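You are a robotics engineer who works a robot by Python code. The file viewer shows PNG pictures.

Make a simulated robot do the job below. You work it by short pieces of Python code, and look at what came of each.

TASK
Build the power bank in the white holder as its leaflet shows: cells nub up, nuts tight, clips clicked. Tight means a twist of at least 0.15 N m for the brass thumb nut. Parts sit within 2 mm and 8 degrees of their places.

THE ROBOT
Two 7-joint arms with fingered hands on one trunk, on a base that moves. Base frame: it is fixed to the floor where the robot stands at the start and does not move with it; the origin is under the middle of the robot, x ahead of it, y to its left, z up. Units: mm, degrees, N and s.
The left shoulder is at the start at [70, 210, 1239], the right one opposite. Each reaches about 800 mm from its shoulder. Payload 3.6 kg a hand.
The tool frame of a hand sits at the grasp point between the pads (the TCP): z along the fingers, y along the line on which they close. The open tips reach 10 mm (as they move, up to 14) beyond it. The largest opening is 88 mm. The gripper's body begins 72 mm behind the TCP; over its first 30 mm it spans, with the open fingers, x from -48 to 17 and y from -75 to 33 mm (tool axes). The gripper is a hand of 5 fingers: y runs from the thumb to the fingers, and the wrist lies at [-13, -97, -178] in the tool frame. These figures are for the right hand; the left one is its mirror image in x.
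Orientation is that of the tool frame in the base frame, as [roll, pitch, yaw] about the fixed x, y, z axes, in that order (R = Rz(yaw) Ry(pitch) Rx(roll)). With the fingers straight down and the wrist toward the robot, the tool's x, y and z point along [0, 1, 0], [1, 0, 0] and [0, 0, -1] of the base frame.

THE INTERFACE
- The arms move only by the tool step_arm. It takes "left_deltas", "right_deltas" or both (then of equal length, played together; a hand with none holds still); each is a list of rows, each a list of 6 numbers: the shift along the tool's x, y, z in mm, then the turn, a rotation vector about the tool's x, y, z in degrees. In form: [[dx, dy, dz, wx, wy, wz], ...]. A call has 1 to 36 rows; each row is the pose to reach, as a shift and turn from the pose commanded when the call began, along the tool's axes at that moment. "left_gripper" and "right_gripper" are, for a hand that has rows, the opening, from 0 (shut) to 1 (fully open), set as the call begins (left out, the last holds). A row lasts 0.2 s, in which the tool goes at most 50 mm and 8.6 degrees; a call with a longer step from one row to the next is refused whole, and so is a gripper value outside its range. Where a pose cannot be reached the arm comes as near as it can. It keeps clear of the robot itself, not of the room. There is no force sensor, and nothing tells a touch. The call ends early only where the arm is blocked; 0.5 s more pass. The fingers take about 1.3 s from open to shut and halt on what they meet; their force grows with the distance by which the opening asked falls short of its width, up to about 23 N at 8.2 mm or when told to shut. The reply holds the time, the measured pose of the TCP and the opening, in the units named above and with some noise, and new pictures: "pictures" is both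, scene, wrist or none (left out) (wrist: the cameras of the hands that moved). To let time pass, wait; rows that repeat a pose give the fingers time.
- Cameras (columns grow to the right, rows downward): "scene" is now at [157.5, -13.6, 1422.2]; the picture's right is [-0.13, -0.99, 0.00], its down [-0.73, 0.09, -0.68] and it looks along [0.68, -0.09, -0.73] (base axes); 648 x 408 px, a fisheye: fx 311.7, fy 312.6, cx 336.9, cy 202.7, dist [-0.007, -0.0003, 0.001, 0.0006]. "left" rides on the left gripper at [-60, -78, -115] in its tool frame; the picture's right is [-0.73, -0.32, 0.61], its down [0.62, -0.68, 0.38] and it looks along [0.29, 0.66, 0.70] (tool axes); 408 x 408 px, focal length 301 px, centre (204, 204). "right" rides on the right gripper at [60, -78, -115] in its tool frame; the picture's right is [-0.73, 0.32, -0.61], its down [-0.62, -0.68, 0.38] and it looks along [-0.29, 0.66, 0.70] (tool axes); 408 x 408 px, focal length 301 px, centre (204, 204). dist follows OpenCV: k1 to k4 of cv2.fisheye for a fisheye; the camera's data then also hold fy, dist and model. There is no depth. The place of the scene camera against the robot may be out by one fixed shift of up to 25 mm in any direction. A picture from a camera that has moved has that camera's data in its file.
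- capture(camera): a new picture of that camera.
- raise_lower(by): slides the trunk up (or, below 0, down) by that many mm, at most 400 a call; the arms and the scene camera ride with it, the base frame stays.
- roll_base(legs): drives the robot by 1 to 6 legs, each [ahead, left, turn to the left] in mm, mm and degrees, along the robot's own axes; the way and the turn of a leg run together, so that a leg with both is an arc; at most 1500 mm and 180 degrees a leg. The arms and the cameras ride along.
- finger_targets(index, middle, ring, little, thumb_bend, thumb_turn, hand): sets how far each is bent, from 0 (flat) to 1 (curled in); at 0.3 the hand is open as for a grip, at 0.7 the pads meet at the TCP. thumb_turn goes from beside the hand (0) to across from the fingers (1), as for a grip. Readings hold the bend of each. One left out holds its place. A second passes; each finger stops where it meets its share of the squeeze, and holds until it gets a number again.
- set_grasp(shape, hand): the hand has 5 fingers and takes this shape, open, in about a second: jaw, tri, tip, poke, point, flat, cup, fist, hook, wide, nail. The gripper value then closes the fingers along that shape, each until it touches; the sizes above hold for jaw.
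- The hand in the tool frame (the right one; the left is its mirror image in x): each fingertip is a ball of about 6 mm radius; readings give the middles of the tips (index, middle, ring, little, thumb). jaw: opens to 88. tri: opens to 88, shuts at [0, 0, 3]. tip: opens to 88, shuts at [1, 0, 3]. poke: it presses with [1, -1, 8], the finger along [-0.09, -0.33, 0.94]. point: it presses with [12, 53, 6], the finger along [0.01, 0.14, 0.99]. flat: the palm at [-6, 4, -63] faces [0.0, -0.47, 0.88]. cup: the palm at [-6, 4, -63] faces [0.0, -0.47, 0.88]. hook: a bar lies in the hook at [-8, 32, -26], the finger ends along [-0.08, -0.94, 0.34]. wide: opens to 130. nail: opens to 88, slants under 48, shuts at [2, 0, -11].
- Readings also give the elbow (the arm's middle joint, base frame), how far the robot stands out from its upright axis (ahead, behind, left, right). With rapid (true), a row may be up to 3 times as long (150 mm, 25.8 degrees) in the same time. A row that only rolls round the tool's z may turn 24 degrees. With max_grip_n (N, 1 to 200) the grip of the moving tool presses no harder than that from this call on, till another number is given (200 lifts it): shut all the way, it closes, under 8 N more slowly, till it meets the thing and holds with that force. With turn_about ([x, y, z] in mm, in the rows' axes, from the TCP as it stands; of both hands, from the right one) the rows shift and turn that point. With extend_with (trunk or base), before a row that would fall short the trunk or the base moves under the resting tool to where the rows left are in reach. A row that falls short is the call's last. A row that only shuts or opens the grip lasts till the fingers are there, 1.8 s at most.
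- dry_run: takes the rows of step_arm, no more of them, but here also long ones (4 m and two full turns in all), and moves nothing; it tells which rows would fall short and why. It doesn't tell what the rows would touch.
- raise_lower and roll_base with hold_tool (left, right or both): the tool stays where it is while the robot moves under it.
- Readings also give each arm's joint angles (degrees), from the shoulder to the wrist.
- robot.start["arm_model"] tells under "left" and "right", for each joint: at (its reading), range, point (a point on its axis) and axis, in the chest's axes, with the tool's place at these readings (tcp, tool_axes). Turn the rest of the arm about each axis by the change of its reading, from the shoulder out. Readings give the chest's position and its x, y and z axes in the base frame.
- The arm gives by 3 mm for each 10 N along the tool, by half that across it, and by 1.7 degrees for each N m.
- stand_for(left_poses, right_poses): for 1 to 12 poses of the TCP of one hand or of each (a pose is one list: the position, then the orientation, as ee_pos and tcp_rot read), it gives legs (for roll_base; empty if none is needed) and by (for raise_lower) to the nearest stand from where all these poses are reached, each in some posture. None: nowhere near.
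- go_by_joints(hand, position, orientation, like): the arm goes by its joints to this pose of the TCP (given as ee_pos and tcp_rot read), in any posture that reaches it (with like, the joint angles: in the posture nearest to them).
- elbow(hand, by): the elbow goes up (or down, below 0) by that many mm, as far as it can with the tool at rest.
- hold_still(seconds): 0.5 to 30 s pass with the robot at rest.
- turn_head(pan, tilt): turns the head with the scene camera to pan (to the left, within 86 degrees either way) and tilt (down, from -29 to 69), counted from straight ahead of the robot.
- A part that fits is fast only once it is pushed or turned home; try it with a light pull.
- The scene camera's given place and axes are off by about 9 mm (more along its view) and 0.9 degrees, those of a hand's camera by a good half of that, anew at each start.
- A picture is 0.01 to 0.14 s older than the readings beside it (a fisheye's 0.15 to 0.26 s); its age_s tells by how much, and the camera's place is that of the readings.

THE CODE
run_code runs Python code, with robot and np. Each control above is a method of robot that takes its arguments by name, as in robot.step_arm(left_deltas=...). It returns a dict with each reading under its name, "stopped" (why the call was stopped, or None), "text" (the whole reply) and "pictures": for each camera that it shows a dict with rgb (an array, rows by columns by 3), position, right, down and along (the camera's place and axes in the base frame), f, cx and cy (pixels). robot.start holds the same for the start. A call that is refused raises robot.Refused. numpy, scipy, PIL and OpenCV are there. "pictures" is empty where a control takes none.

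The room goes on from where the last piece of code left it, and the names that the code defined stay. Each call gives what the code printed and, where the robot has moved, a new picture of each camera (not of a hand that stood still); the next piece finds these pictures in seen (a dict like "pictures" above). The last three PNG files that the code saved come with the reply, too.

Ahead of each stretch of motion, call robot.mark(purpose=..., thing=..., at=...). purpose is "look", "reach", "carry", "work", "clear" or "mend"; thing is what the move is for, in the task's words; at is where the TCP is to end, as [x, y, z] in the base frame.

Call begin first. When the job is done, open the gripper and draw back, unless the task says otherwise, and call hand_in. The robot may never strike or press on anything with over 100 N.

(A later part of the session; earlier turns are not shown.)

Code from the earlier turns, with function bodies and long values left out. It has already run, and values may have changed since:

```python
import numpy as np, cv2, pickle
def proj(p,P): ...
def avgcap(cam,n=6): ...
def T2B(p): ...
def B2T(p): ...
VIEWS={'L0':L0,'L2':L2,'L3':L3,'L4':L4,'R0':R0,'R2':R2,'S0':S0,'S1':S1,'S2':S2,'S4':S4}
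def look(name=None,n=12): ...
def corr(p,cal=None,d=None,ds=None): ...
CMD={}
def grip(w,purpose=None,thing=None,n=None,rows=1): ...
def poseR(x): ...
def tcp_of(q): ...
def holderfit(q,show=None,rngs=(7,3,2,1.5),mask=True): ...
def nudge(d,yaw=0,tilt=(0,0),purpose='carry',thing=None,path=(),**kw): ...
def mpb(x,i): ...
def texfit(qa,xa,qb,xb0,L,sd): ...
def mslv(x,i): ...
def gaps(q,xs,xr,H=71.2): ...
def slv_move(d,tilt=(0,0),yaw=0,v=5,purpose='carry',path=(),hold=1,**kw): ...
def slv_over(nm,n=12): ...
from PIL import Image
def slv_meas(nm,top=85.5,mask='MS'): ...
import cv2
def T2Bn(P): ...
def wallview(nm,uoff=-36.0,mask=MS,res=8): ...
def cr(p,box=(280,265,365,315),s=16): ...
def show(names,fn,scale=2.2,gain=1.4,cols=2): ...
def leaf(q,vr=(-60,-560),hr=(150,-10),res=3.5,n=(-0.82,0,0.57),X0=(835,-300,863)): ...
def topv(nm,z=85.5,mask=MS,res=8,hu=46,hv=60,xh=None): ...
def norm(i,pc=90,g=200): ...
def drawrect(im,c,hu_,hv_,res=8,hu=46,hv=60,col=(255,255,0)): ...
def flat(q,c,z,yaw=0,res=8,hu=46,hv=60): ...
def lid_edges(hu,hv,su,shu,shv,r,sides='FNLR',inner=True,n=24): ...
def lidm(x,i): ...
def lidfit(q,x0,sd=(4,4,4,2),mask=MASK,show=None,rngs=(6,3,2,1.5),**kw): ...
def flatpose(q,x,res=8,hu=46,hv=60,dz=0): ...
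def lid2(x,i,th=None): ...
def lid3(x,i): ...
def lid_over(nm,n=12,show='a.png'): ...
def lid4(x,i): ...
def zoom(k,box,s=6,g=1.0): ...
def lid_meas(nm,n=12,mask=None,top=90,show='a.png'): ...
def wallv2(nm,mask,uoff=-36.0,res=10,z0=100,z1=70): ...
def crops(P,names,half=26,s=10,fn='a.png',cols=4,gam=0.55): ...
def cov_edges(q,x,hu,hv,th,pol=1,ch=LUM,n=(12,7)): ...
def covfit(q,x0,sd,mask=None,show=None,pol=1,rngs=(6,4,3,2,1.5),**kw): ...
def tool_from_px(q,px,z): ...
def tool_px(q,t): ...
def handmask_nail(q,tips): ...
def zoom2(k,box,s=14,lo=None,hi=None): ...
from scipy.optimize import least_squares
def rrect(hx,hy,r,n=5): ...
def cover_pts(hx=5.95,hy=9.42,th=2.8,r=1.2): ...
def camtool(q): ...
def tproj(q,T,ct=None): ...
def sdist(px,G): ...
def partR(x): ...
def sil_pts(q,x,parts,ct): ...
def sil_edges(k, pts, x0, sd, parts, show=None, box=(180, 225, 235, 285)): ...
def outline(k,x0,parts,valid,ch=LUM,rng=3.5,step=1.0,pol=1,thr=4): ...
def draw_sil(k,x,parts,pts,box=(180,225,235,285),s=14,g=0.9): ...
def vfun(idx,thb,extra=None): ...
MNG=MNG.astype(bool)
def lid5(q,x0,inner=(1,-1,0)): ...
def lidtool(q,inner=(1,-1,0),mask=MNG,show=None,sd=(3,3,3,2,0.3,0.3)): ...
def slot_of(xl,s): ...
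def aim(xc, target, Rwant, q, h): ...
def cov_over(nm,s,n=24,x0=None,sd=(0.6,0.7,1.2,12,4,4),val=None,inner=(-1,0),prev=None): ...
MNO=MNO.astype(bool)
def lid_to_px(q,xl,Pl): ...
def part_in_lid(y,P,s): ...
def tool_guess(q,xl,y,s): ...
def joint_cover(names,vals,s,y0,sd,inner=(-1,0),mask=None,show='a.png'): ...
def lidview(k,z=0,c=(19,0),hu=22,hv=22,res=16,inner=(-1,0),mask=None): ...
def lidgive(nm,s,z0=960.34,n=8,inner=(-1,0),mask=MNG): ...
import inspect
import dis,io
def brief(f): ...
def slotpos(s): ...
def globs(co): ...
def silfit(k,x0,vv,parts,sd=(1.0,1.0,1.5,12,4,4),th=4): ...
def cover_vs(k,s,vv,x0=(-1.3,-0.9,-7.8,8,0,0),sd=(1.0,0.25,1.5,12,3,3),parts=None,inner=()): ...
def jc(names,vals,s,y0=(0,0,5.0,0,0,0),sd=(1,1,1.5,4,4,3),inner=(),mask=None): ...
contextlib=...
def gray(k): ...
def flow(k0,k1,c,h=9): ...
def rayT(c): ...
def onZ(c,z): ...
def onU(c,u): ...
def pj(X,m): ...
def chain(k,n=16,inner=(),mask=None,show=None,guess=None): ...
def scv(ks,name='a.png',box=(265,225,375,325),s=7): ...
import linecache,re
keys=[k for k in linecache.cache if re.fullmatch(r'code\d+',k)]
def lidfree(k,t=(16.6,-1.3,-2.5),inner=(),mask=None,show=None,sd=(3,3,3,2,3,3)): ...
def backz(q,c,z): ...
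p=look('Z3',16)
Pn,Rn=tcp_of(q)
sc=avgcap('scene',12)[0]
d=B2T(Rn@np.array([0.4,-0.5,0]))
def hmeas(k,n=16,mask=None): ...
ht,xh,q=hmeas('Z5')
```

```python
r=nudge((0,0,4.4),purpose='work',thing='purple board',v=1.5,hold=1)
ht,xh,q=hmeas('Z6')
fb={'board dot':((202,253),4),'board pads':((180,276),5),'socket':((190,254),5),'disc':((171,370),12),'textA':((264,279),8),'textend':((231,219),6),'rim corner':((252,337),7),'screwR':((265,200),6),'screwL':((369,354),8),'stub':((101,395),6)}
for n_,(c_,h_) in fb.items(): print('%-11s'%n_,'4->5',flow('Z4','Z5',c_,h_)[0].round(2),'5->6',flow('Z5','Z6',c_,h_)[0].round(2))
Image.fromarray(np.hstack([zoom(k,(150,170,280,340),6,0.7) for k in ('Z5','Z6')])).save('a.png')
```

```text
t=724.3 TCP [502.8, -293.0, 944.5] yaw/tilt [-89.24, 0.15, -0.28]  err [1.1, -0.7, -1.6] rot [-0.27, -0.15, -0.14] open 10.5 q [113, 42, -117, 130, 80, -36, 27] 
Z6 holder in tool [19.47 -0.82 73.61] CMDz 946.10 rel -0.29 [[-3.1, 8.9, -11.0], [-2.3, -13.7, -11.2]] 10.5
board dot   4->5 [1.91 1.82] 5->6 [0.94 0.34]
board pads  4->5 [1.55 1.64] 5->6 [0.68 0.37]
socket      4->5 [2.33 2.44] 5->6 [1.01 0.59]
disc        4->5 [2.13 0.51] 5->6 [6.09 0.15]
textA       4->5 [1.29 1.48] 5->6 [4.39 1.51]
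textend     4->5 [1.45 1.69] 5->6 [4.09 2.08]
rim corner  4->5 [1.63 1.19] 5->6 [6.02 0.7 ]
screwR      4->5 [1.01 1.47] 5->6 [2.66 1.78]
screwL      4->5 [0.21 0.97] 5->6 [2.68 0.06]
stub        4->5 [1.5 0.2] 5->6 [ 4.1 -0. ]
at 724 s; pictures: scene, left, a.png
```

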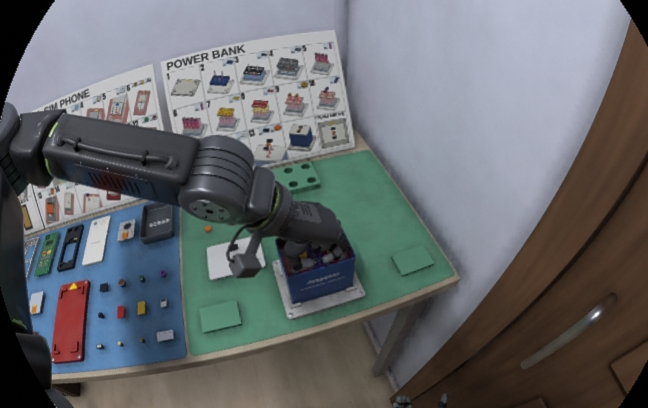

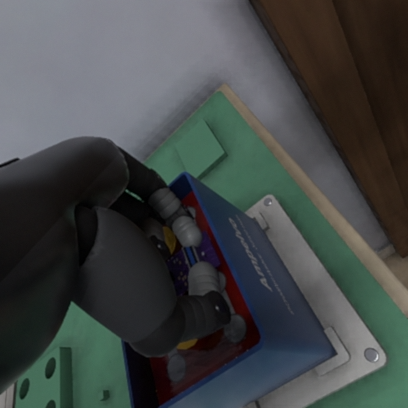

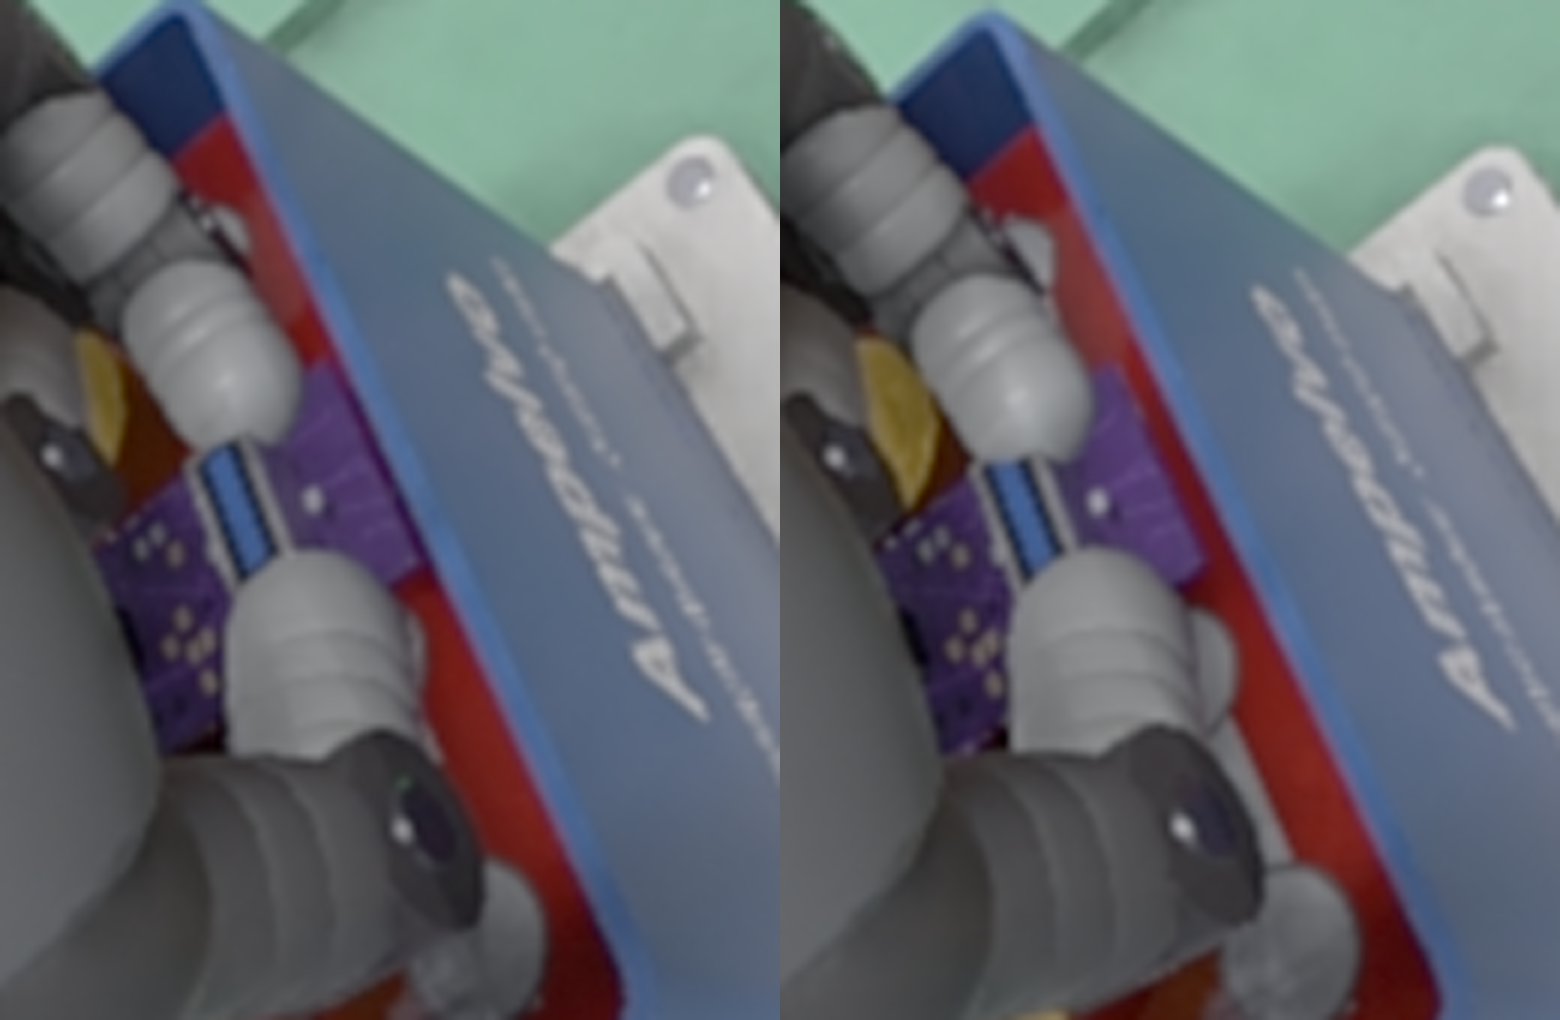

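```python
ks=list(VIEWS); print(ks[:60]); 
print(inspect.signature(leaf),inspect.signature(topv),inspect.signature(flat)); brief(leaf); brief(topv)
Image.fromarray(np.vstack([np.hstack([zoom(k,(120,130,408,408),2,0.7) for k in ('U0','U5','M17')]),np.hstack([zoom(k,(120,130,408,408),2,0.7) for k in ('U1','U2','U4')])])).save('a.png')
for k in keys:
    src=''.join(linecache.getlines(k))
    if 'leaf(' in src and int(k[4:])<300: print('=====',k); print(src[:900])
```

```text
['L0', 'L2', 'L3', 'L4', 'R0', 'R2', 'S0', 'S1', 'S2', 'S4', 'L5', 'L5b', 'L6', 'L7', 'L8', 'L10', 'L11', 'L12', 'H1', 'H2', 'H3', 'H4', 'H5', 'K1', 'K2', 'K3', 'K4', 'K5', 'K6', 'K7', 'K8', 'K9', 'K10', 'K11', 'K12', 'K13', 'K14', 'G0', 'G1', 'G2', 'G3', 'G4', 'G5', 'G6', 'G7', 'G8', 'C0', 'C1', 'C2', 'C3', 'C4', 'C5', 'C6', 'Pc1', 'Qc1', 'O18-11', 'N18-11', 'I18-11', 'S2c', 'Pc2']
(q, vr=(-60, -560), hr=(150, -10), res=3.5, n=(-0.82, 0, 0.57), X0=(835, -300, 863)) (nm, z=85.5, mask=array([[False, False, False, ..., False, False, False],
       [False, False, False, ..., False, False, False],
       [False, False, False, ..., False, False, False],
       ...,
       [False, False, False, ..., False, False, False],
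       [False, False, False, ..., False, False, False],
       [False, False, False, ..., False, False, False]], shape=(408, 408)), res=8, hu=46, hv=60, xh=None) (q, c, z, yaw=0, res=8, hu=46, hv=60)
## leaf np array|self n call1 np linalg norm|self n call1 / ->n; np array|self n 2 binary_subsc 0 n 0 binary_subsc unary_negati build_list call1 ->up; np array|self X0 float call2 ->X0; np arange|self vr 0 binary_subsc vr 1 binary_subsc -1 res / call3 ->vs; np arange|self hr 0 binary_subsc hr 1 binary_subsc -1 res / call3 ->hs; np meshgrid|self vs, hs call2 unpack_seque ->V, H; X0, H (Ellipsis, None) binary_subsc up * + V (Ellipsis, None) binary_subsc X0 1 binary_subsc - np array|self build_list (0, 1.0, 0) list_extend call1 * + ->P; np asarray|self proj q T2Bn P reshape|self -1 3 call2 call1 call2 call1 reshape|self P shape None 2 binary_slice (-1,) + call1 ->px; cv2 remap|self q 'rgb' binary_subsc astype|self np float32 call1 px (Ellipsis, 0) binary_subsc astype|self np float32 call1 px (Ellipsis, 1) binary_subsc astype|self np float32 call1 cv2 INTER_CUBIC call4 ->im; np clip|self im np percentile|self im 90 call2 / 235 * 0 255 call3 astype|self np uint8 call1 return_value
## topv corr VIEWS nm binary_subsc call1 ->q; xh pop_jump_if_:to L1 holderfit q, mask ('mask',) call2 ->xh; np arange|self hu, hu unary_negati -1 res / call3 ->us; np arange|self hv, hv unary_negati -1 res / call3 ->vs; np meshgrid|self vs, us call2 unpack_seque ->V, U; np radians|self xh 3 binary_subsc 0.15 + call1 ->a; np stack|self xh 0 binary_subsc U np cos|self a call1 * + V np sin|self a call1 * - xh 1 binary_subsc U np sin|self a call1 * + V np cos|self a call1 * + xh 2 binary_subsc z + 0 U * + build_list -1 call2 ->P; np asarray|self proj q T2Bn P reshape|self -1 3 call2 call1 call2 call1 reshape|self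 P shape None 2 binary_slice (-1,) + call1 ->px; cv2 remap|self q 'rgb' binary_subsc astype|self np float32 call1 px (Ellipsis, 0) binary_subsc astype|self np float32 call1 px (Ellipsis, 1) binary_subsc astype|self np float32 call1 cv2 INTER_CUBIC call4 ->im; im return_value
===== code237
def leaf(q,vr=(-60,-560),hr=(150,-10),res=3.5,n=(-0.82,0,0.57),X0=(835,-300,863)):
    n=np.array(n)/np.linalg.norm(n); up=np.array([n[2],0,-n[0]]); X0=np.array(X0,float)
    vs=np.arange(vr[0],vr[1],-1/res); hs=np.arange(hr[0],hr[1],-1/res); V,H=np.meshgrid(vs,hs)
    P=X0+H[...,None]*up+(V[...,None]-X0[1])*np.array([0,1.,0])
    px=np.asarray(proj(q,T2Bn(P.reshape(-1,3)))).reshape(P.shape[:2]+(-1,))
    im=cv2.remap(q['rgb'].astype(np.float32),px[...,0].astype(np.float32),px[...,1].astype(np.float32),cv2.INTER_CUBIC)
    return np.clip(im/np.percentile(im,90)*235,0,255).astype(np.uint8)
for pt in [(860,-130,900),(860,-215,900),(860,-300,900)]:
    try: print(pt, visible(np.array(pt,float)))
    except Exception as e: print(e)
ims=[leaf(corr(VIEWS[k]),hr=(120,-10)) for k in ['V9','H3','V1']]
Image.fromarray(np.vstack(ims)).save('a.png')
at 724 s; pictures: a.png
```

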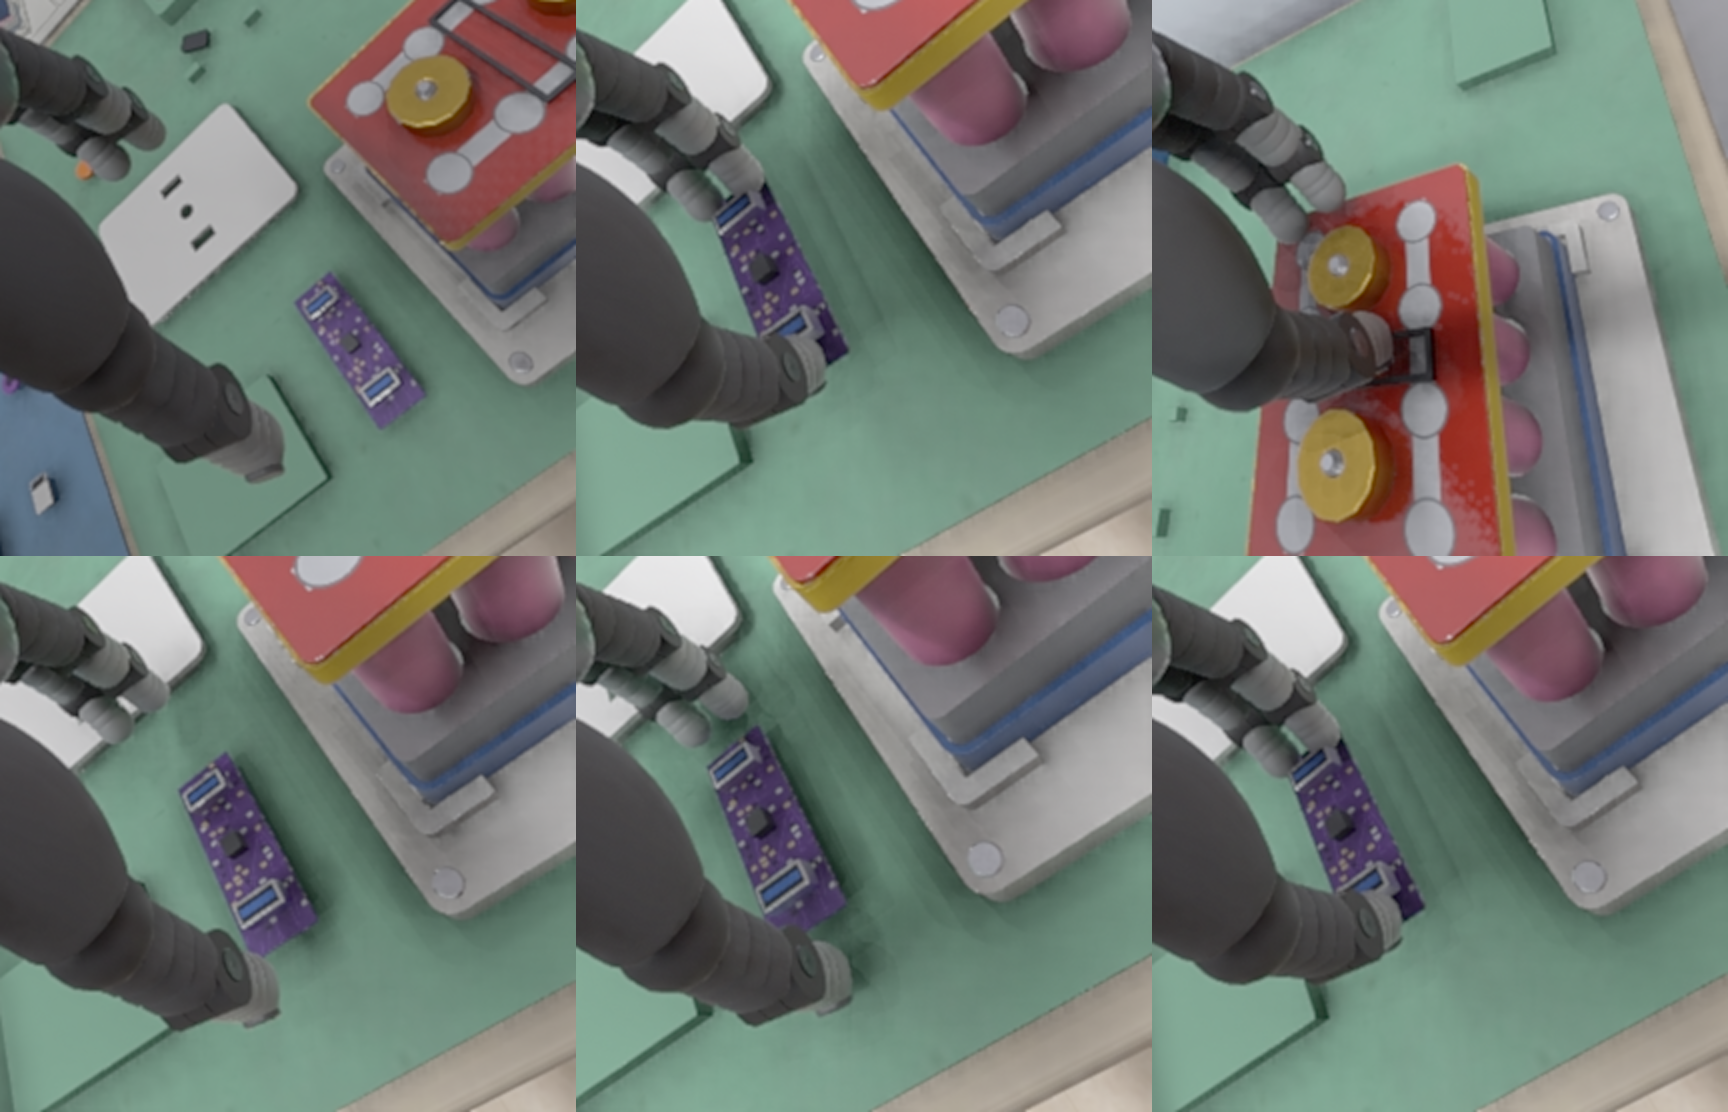

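```python
ims=[leaf(corr(VIEWS[k]),hr=(125,-10),vr=(-100,-480),res=4.2) for k in ['V9','V1','W14','W5']]
Image.fromarray(np.vstack(ims[:2])).save('a.png'); Image.fromarray(np.vstack(ims[2:])).save('b.png')
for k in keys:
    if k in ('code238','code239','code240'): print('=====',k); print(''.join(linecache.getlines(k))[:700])
```

```text
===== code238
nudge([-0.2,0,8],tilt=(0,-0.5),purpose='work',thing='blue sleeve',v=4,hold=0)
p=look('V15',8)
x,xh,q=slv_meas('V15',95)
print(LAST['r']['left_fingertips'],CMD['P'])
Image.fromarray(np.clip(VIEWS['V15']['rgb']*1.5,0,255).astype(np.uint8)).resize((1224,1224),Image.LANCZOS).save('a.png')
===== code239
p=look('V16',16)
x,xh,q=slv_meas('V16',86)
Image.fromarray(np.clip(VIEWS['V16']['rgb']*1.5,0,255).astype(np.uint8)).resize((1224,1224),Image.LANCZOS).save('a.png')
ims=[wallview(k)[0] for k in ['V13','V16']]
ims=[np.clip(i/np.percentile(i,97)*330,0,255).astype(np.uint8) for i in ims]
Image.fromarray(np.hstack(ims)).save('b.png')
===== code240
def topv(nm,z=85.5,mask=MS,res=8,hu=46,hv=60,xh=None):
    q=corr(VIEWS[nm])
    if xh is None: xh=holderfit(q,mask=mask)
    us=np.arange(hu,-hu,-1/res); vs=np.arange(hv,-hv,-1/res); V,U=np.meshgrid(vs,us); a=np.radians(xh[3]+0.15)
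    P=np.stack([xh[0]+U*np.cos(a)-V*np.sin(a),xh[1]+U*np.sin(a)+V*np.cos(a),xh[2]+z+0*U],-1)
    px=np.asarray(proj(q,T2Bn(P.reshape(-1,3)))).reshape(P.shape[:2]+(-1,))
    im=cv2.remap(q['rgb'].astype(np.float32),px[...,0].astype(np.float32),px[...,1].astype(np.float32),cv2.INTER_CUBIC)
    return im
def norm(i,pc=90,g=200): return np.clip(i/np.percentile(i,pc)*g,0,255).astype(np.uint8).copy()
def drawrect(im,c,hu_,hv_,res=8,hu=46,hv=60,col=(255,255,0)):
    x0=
at 724 s; pictures: a.png, b.png
```

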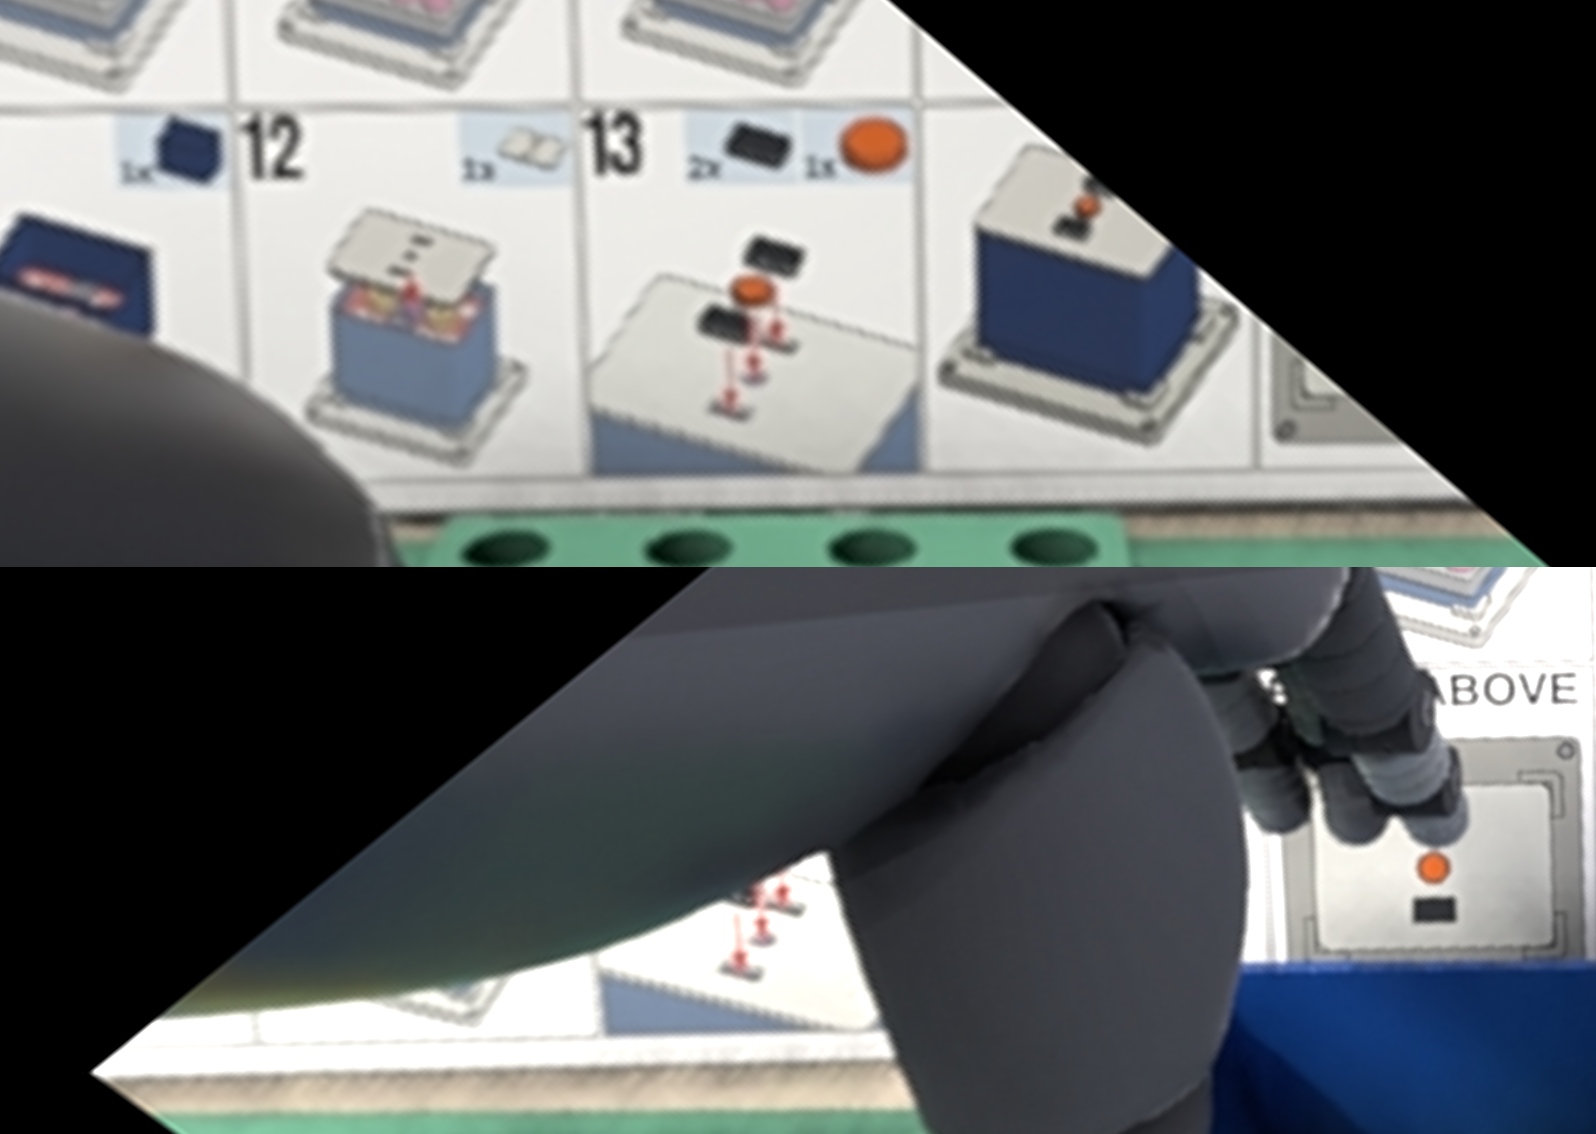

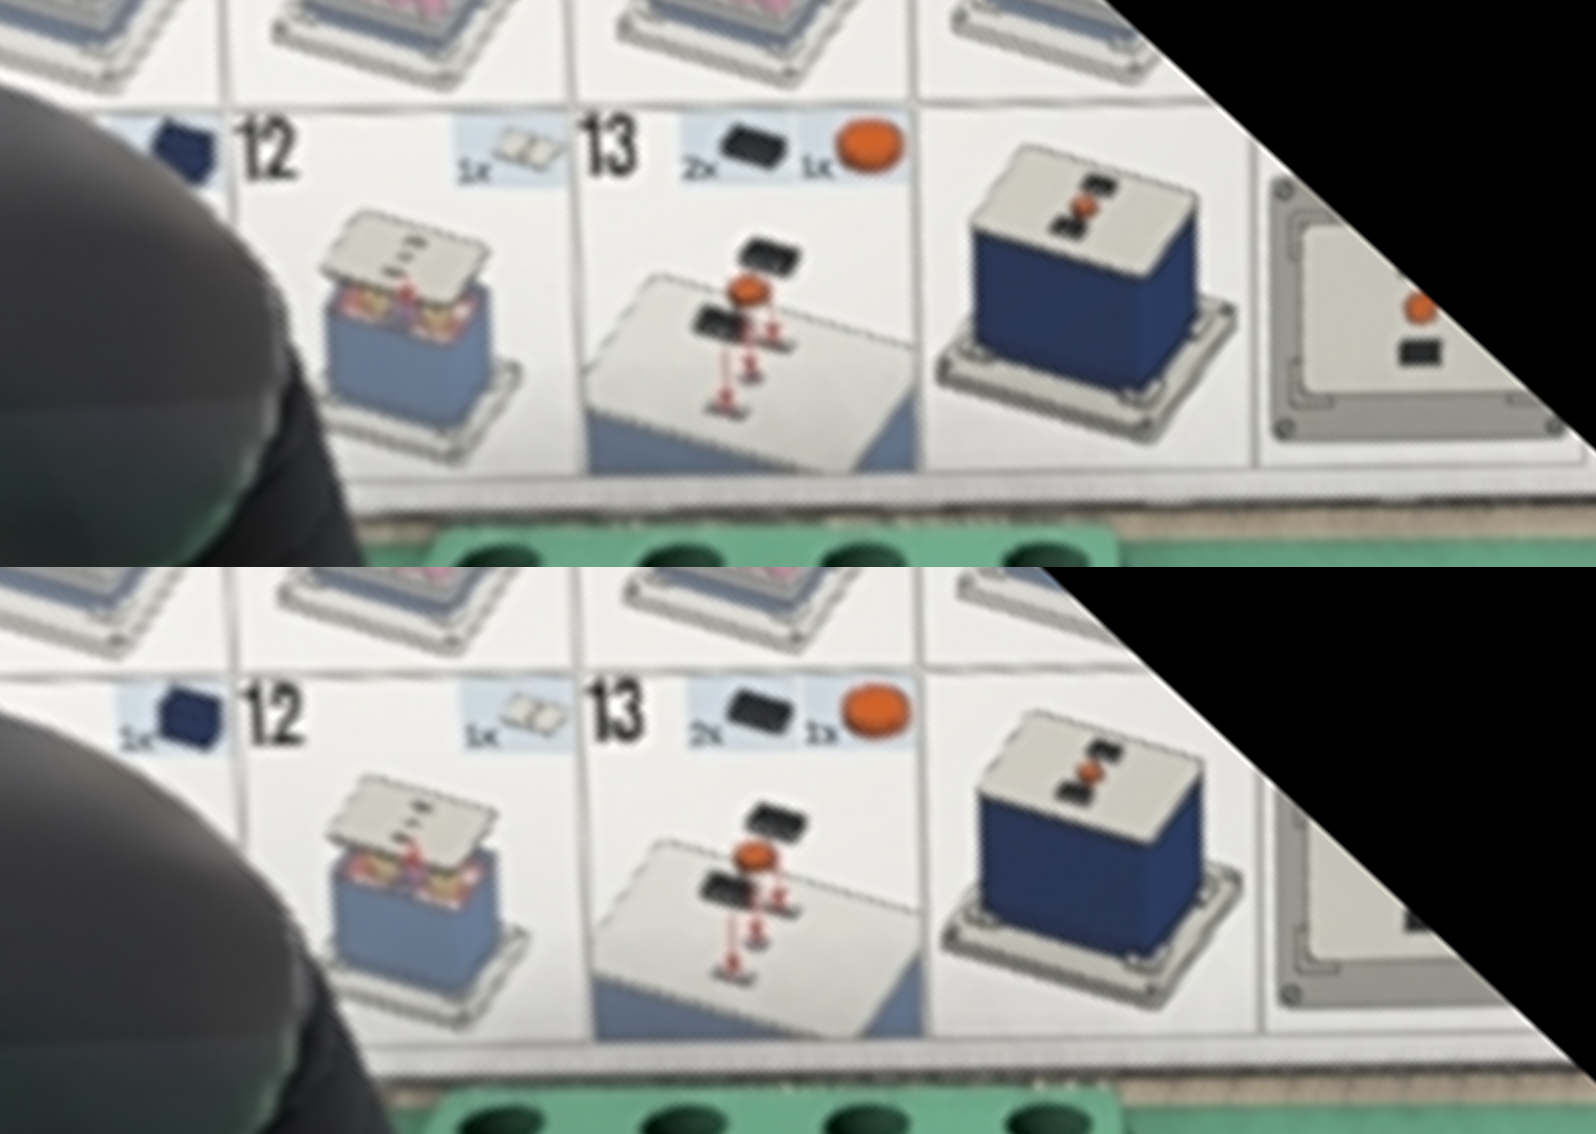

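```python
r=nudge((0,0,12),purpose='mend',thing='purple board',v=3,hold=0)
ht,xh,q=hmeas('Z7')
fb2={'board dot':((202,253),4),'board pads':((180,276),5),'pads2':((176,260),4),'socket':((190,254),5),'corner':((219,263),4)}
for n_,(c_,h_) in fb2.items(): print('%-11s'%n_,'5->6',flow('Z5','Z6',c_,h_)[0].round(2),'5->7',flow('Z5','Z7',c_,h_)[0].round(2))
Image.fromarray(np.hstack([zoom(k,(150,190,270,340),6,0.7) for k in ('Z6','Z7')])).save('a.png')
sc=avgcap('scene',16)[0]; VIEWS['SCZ7']=sc; scv(('SCZ7',),'b.png',box=(270,215,365,290),s=11)
```

```text
t=725.9 TCP [503.3, -292.6, 954.0] yaw/tilt [-89.18, 0.09, -0.25]  err [1.5, -0.3, -4.1] rot [-0.24, -0.09, -0.08] open 9.8 q [114, 42, -116, 130, 82, -37, 26] 
Z7 holder in tool [19.53 -0.41 84.71] CMDz 958.10 rel -1.19 [[-3.1, 8.9, -11.0], [-2.0, -13.1, -12.2]] 9.8
board dot   5->6 [0.94 0.34] 5->7 [ 0.6  -0.19]
board pads  5->6 [0.68 0.37] 5->7 [1.08 0.24]
pads2       5->6 [0.72 0.47] 5->7 [0.96 0.42]
socket      5->6 [1.01 0.59] 5->7 [ 0.01 -0.82]
corner      5->6 [ 3.48 -0.98] 5->7 [5.53 5.55]
at 726 s; pictures: scene, left, a.png, b.png
```

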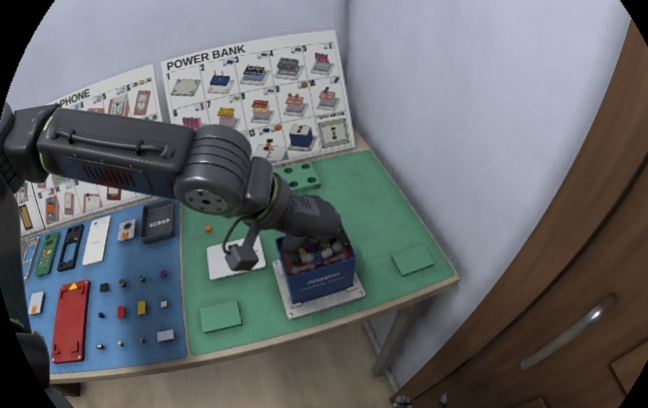

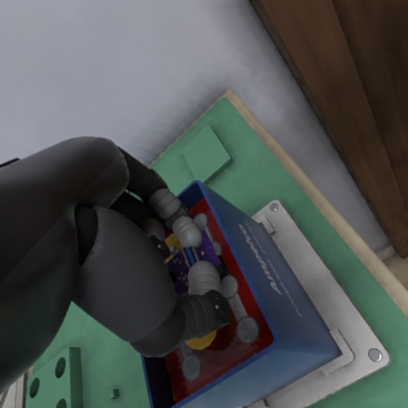

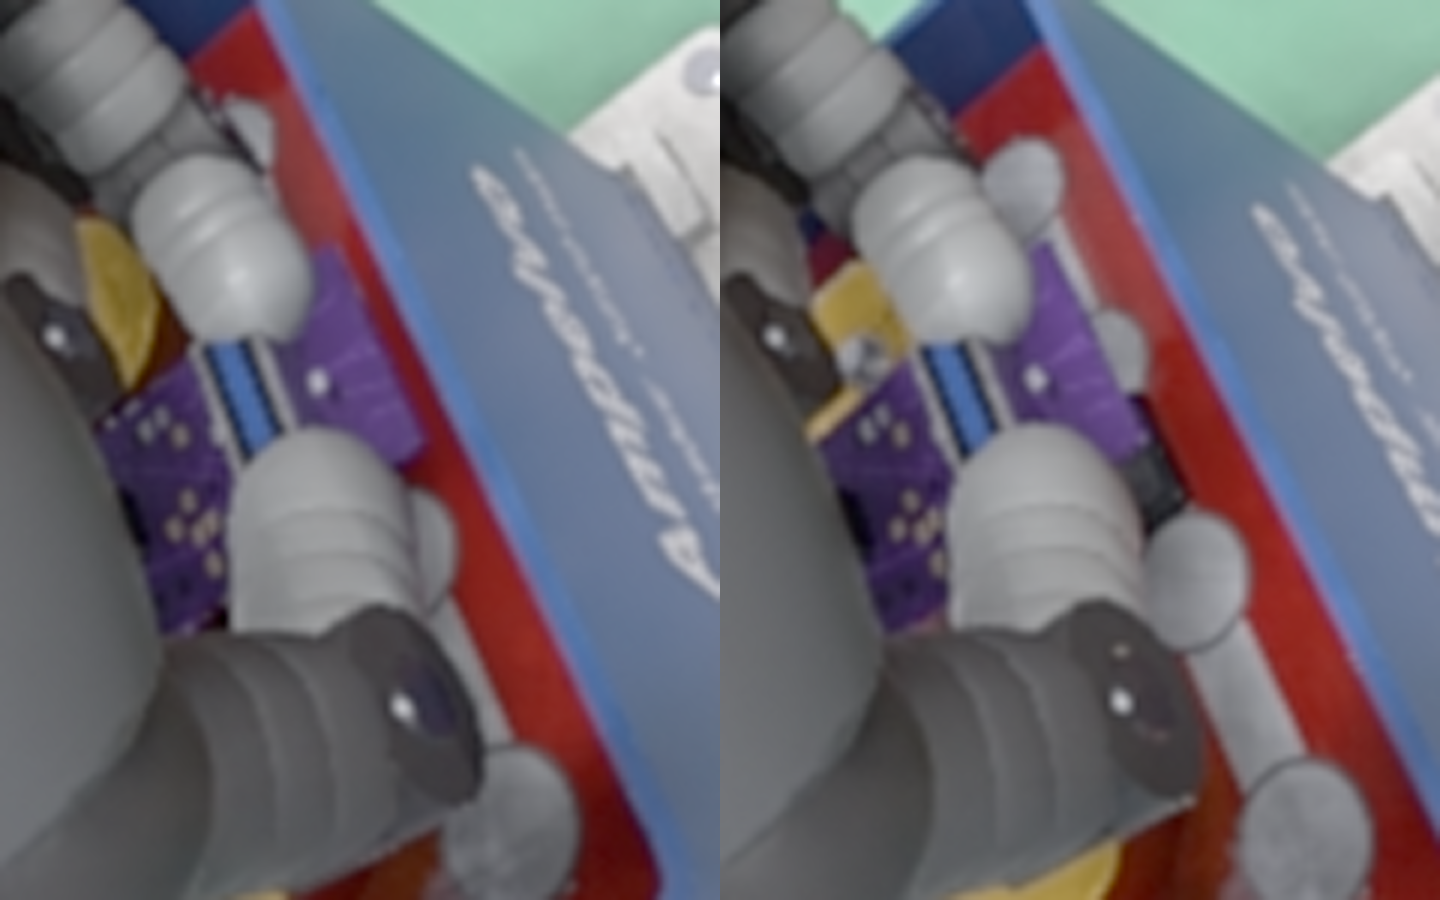

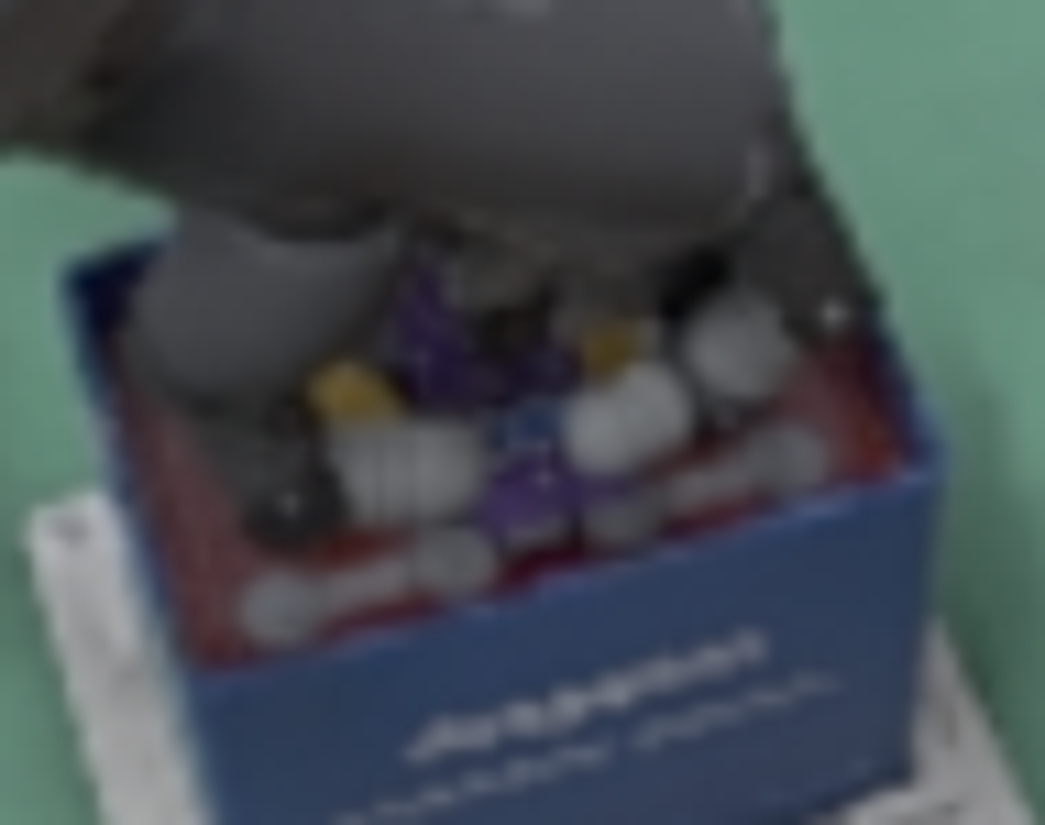

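```python
_,xh5,q5=hmeas('Z5',0); P5,R5=tcp_of(q5)
xb5=np.r_[xh5[:3]+[-0.1,-0.3,76.3],0.8,0,0]
g_=np.array([(a_,b_,0.) for a_ in np.arange(-28,2,0.3) for b_ in np.arange(-9.6,9.7,0.3)])
U_=np.asarray(proj(q5,T2Bn(g_@poseR(xb5).T+xb5[:3])))[:,:2]
vis=np.zeros((408,408),np.uint8)
for poly in ([(169.5,261),(180,253),(186,266),(186,290),(178,292),(174,276)],[(199,248),(203,240),(206,236),(217,261),(213,264),(206,259),(200,258)]): cv2.fillPoly(vis,[np.round(np.array(poly)).astype(np.int32)],1)
kp=vis[np.round(U_[:,1]).astype(int),np.round(U_[:,0]).astype(int)]>0; LB=g_[kp]; print(len(LB),LB.min(0),LB.max(0))
def board_now(k,dz=None):
    t_,xh_,qq=hmeas(k,0); Pk,Rk=tcp_of(qq)
    x0=np.r_[Pk+B2T(Rk@(R5.T@T2B(xb5[:3]-P5)+[0,0,0.5])),0.8,0,0]
    if dz is not None: x0[:3]=xh_[:3]+[-0.1,-0.3,76.3+dz]
    xb,cc=texfit(q5,xb5,qq,x0,LB,[1.5,1.5,1.5,2,2,3])
    Rb=poseR(xb); ends=[(xb[:3]+Rb@[e_,0,0]-xh_[:3]-(poseR(xb5)@[e_,0,0]+xb5[:3]-xh5[:3])).round(2).tolist() for e_ in(-25,0,25)]
    print('  ncc %.3f'%cc,'yaw/tilt',(xb[3:]-xb5[3:]).round(2),'near/mid/far off seat',ends)
    return xb,xh_,qq
for k in ('Z6','Z7'): xb,xh,q=board_now(k)
for k in ('Z4','Z3'): board_now(k,0)
im=zoom('Z5',(150,190,270,340),6,0.7)
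for u_ in U_[kp][::7]: cv2.circle(im,(int((u_[0]-150+.5)*6),int((u_[1]-190+.5)*6)),1,(0,255,0),-1)
Image.fromarray(im).save('a.png')
```

```text
Z5 holder in tool [19.95 -0.65 69.85] CMDz 958.10 rel -16.05 [[-2.0, 10.9, -11.0], [-2.3, -13.7, -11.2]] 13.6
2582 [-28.  -9.   0.] [-2.2  9.6  0. ]
Z6 holder in tool [19.47 -0.82 73.61] CMDz 958.10 rel -12.29 [[-3.1, 8.9, -11.0], [-2.3, -13.7, -11.2]] 10.5
  ncc 0.962 yaw/tilt [ 0.03  1.06 -0.61] near/mid/far off seat [[-0.07, 0.27, 3.59], [-0.07, 0.28, 3.86], [-0.07, 0.29, 4.12]]
Z7 holder in tool [19.53 -0.41 84.71] CMDz 958.10 rel -1.19 [[-3.1, 8.9, -11.0], [-2.0, -13.1, -12.2]] 9.8
  ncc 0.895 yaw/tilt [0.9  2.09 0.46] near/mid/far off seat [[-0.04, 0.35, 14.85], [-0.05, 0.74, 14.65], [-0.05, 1.14, 14.45]]
Z4 holder in tool [19.56 -0.38 68.17] CMDz 958.10 rel -17.73 [[-0.8, 21.4, -9.5], [-1.1, -21.6, -10.4]] 28.7
  ncc 0.779 yaw/tilt [ 0.27 -1.05  0.12] near/mid/far off seat [[0.45, -0.73, -0.76], [0.45, -0.61, -0.81], [0.44, -0.49, -0.86]]
Z3 holder in tool [20.32 -1.76 75.8 ] CMDz 958.10 rel -10.10 [[-0.8, 21.4, -9.5], [-1.1, -21.6, -10.4]] 28.7
  ncc 0.830 yaw/tilt [-0.04  3.93 -0.99] near/mid/far off seat [[0.06, -0.27, -0.32], [0.06, -0.3, 0.11], [0.05, -0.33, 0.54]]
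at 726 s; pictures: a.png
```

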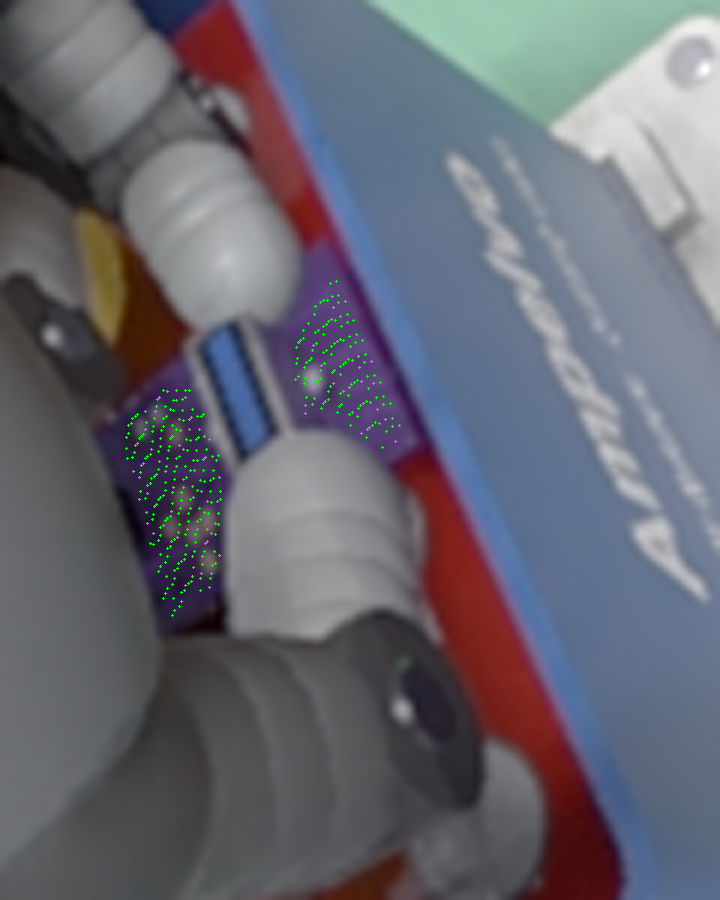

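```python
def board_flow(k,ref='Z5'):
    t_,xh_,qq=hmeas(k,0); Pk,Rk=tcp_of(qq)
    pts=[((202,253),4),((180,276),5),((176,260),4),((183,284),3)]
    X5=[backz(q5,c_,xb5[2]) for c_,h_ in pts]; L_=[poseR(xb5).T@(X-xb5[:3]) for X in X5]
    obs=[np.array(c_)+flow(ref,k,c_,h_)[0] for c_,h_ in pts]
    def f_(x_):
        xb_=np.r_[xh_[:3]+xb5[:3]-xh5[:3]+x_[:3],xb5[3]+x_[3],x_[4],x_[5]]
        U=np.asarray(proj(qq,T2Bn(np.array(L_)@poseR(xb_).T+xb_[:3])))[:,:2]
        inh=Rk.T@T2B(xb_[:3]+poseR(xb_)@[-21,0,0]-Pk)-R5.T@T2B(xb5[:3]+poseR(xb5)@[-21,0,0]-P5)
        return np.r_[(U-obs).ravel()/0.08,inh[0]/0.3,inh[1]/0.5,x_[4]/1.5,x_[5]/3]
    so=least_squares(f_,np.r_[0.01,0.01,t_[2]-70.5,0.01,0.01,0.01]); x_=so.x
    xb_=np.r_[x_[:3],x_[3:]]; Rb=poseR(xb_)
    print('  yaw/tilt',x_[3:].round(2),'near/mid/far off seat',[(x_[:3]+Rb@[e_,0,0]-[e_,0,0]).round(2).tolist() for e_ in(-25,0,25)],'rms',np.sqrt(np.mean(so.fun[:8]**2)).round(1))
    return x_
for k in ('Z6','Z7'): board_flow(k)
r=nudge((-0.2,-0.1,-10.3),yaw=-1.1,purpose='mend',thing='purple board',path=[(-0.2,-0.1,-5)],v=3)
look('Z8',24); board_flow('Z8'); board_now('Z8')
Image.fromarray(np.hstack([zoom(k,(150,190,270,340),6,0.7) for k in ('Z6','Z8')])).save('a.png')
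```

```text
Z6 holder in tool [19.47 -0.82 73.61] CMDz 958.10 rel -12.29 [[-3.1, 8.9, -11.0], [-2.3, -13.7, -11.2]] 10.5
  yaw/tilt [ 0.37  0.5  -0.89] near/mid/far off seat [[0.14, -0.01, 3.21], [0.13, 0.15, 3.6], [0.13, 0.31, 3.99]] rms 0.3
Z7 holder in tool [19.53 -0.41 84.71] CMDz 958.10 rel -1.19 [[-3.1, 8.9, -11.0], [-2.0, -13.1, -12.2]] 9.8
  yaw/tilt [0.74 0.83 0.91] near/mid/far off seat [[-0.03, 0.33, 14.86], [-0.03, 0.65, 14.47], [-0.04, 0.98, 14.07]] rms 0.6
t=727.4 TCP [501.1, -291.8, 945.5] yaw/tilt [-90.35, -0.02, -0.15]  err [-0.5, 0.6, -2.3] rot [-0.15, 0.02, -0.15] open 9.5 q [113, 42, -116, 130, 81, -36, 25] 
Z8 holder in tool [20.39 -1.39 74.83] CMDz 947.80 rel -0.77 [[-3.1, 8.9, -11.0], [-2.0, -13.1, -12.2]] 9.5
  yaw/tilt [-0.65 -0.03  1.07] near/mid/far off seat [[-0.75, -0.26, 5.07], [-0.75, -0.54, 4.6], [-0.76, -0.83, 4.13]] rms 0.6
Z8 holder in tool [20.39 -1.39 74.83] CMDz 947.80 rel -0.77 [[-3.1, 8.9, -11.0], [-2.0, -13.1, -12.2]] 9.5
  ncc 0.927 yaw/tilt [-0.51  1.64  0.94] near/mid/far off seat [[-0.97, -0.02, 5.42], [-0.97, -0.23, 5.01], [-0.97, -0.45, 4.6]]
at 727 s; pictures: scene, left, a.png
```

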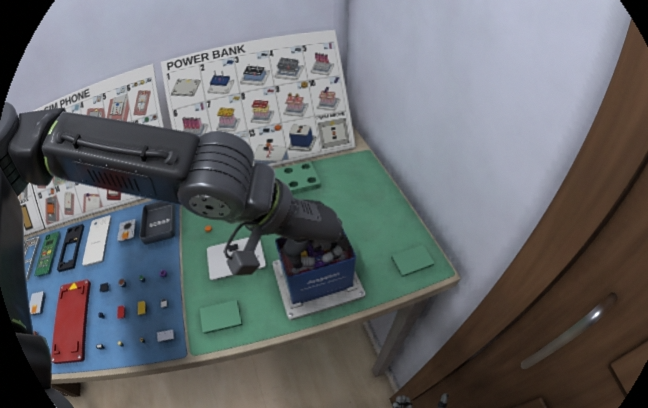

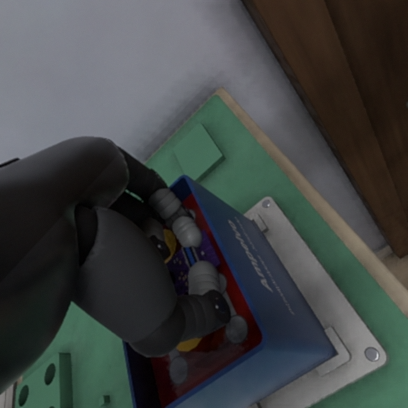

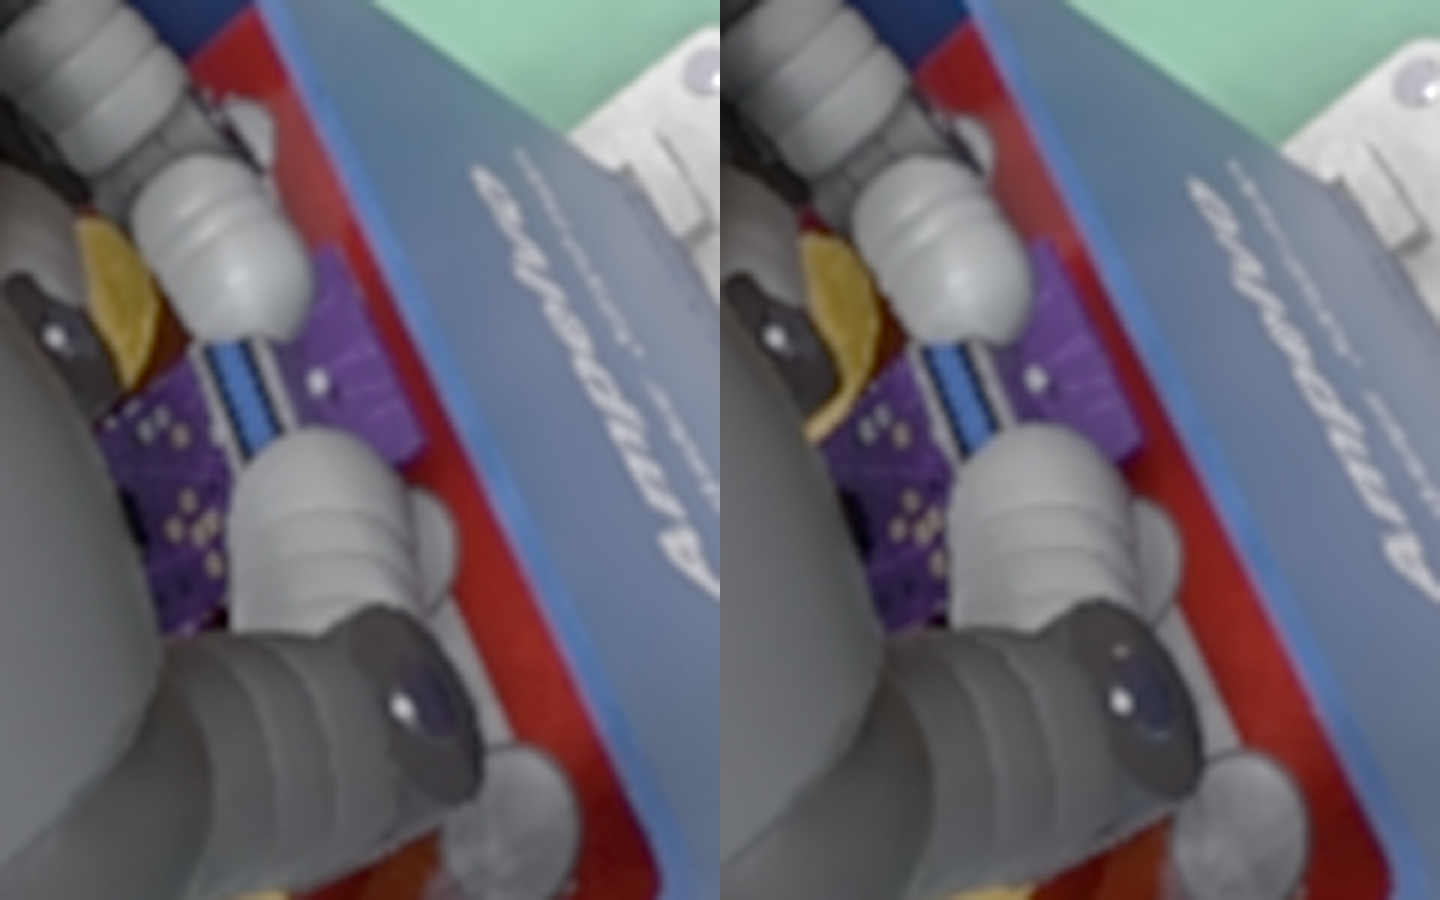

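```python
r=nudge((0.8,0.2,-4.2),yaw=0.55,tilt=(0,-0.9),purpose='mend',thing='purple board',path=[(0.8,0.2,-0.5)],v=1.3)
look('Z9',24); board_flow('Z9'); board_now('Z9')
Image.fromarray(np.hstack([zoom(k,(150,190,270,340),6,0.7) for k in ('Z5','Z9')])).save('a.png')
```

```text
t=728.9 TCP [502.6, -292.2, 941.1] yaw/tilt [-89.7, 1.22, -0.15]  err [0.2, -0.0, -2.5] rot [-0.15, -0.32, -0.05] open 6.0 q [113, 41, -116, 130, 78, -37, 28] 
Z9 holder in tool [18.32 -0.67 71.18] CMDz 943.60 rel -0.22 [[-2.8, 7.8, -10.9], [-1.5, -11.2, -12.5]] 6.0
  yaw/tilt [-0.88  3.14 -8.03] near/mid/far off seat [[-0.64, 1.65, 0.34], [-0.89, 1.18, 3.83], [-1.14, 0.7, 7.32]] rms 4.5
Z9 holder in tool [18.32 -0.67 71.18] CMDz 943.60 rel -0.22 [[-2.8, 7.8, -10.9], [-1.5, -11.2, -12.5]] 6.0
  ncc 0.509 yaw/tilt [-1.27  4.88 -8.03] near/mid/far off seat [[-0.86, 2.07, 0.87], [-1.1, 1.37, 4.36], [-1.34, 0.66, 7.85]]
at 729 s; pictures: scene, left, a.png
```

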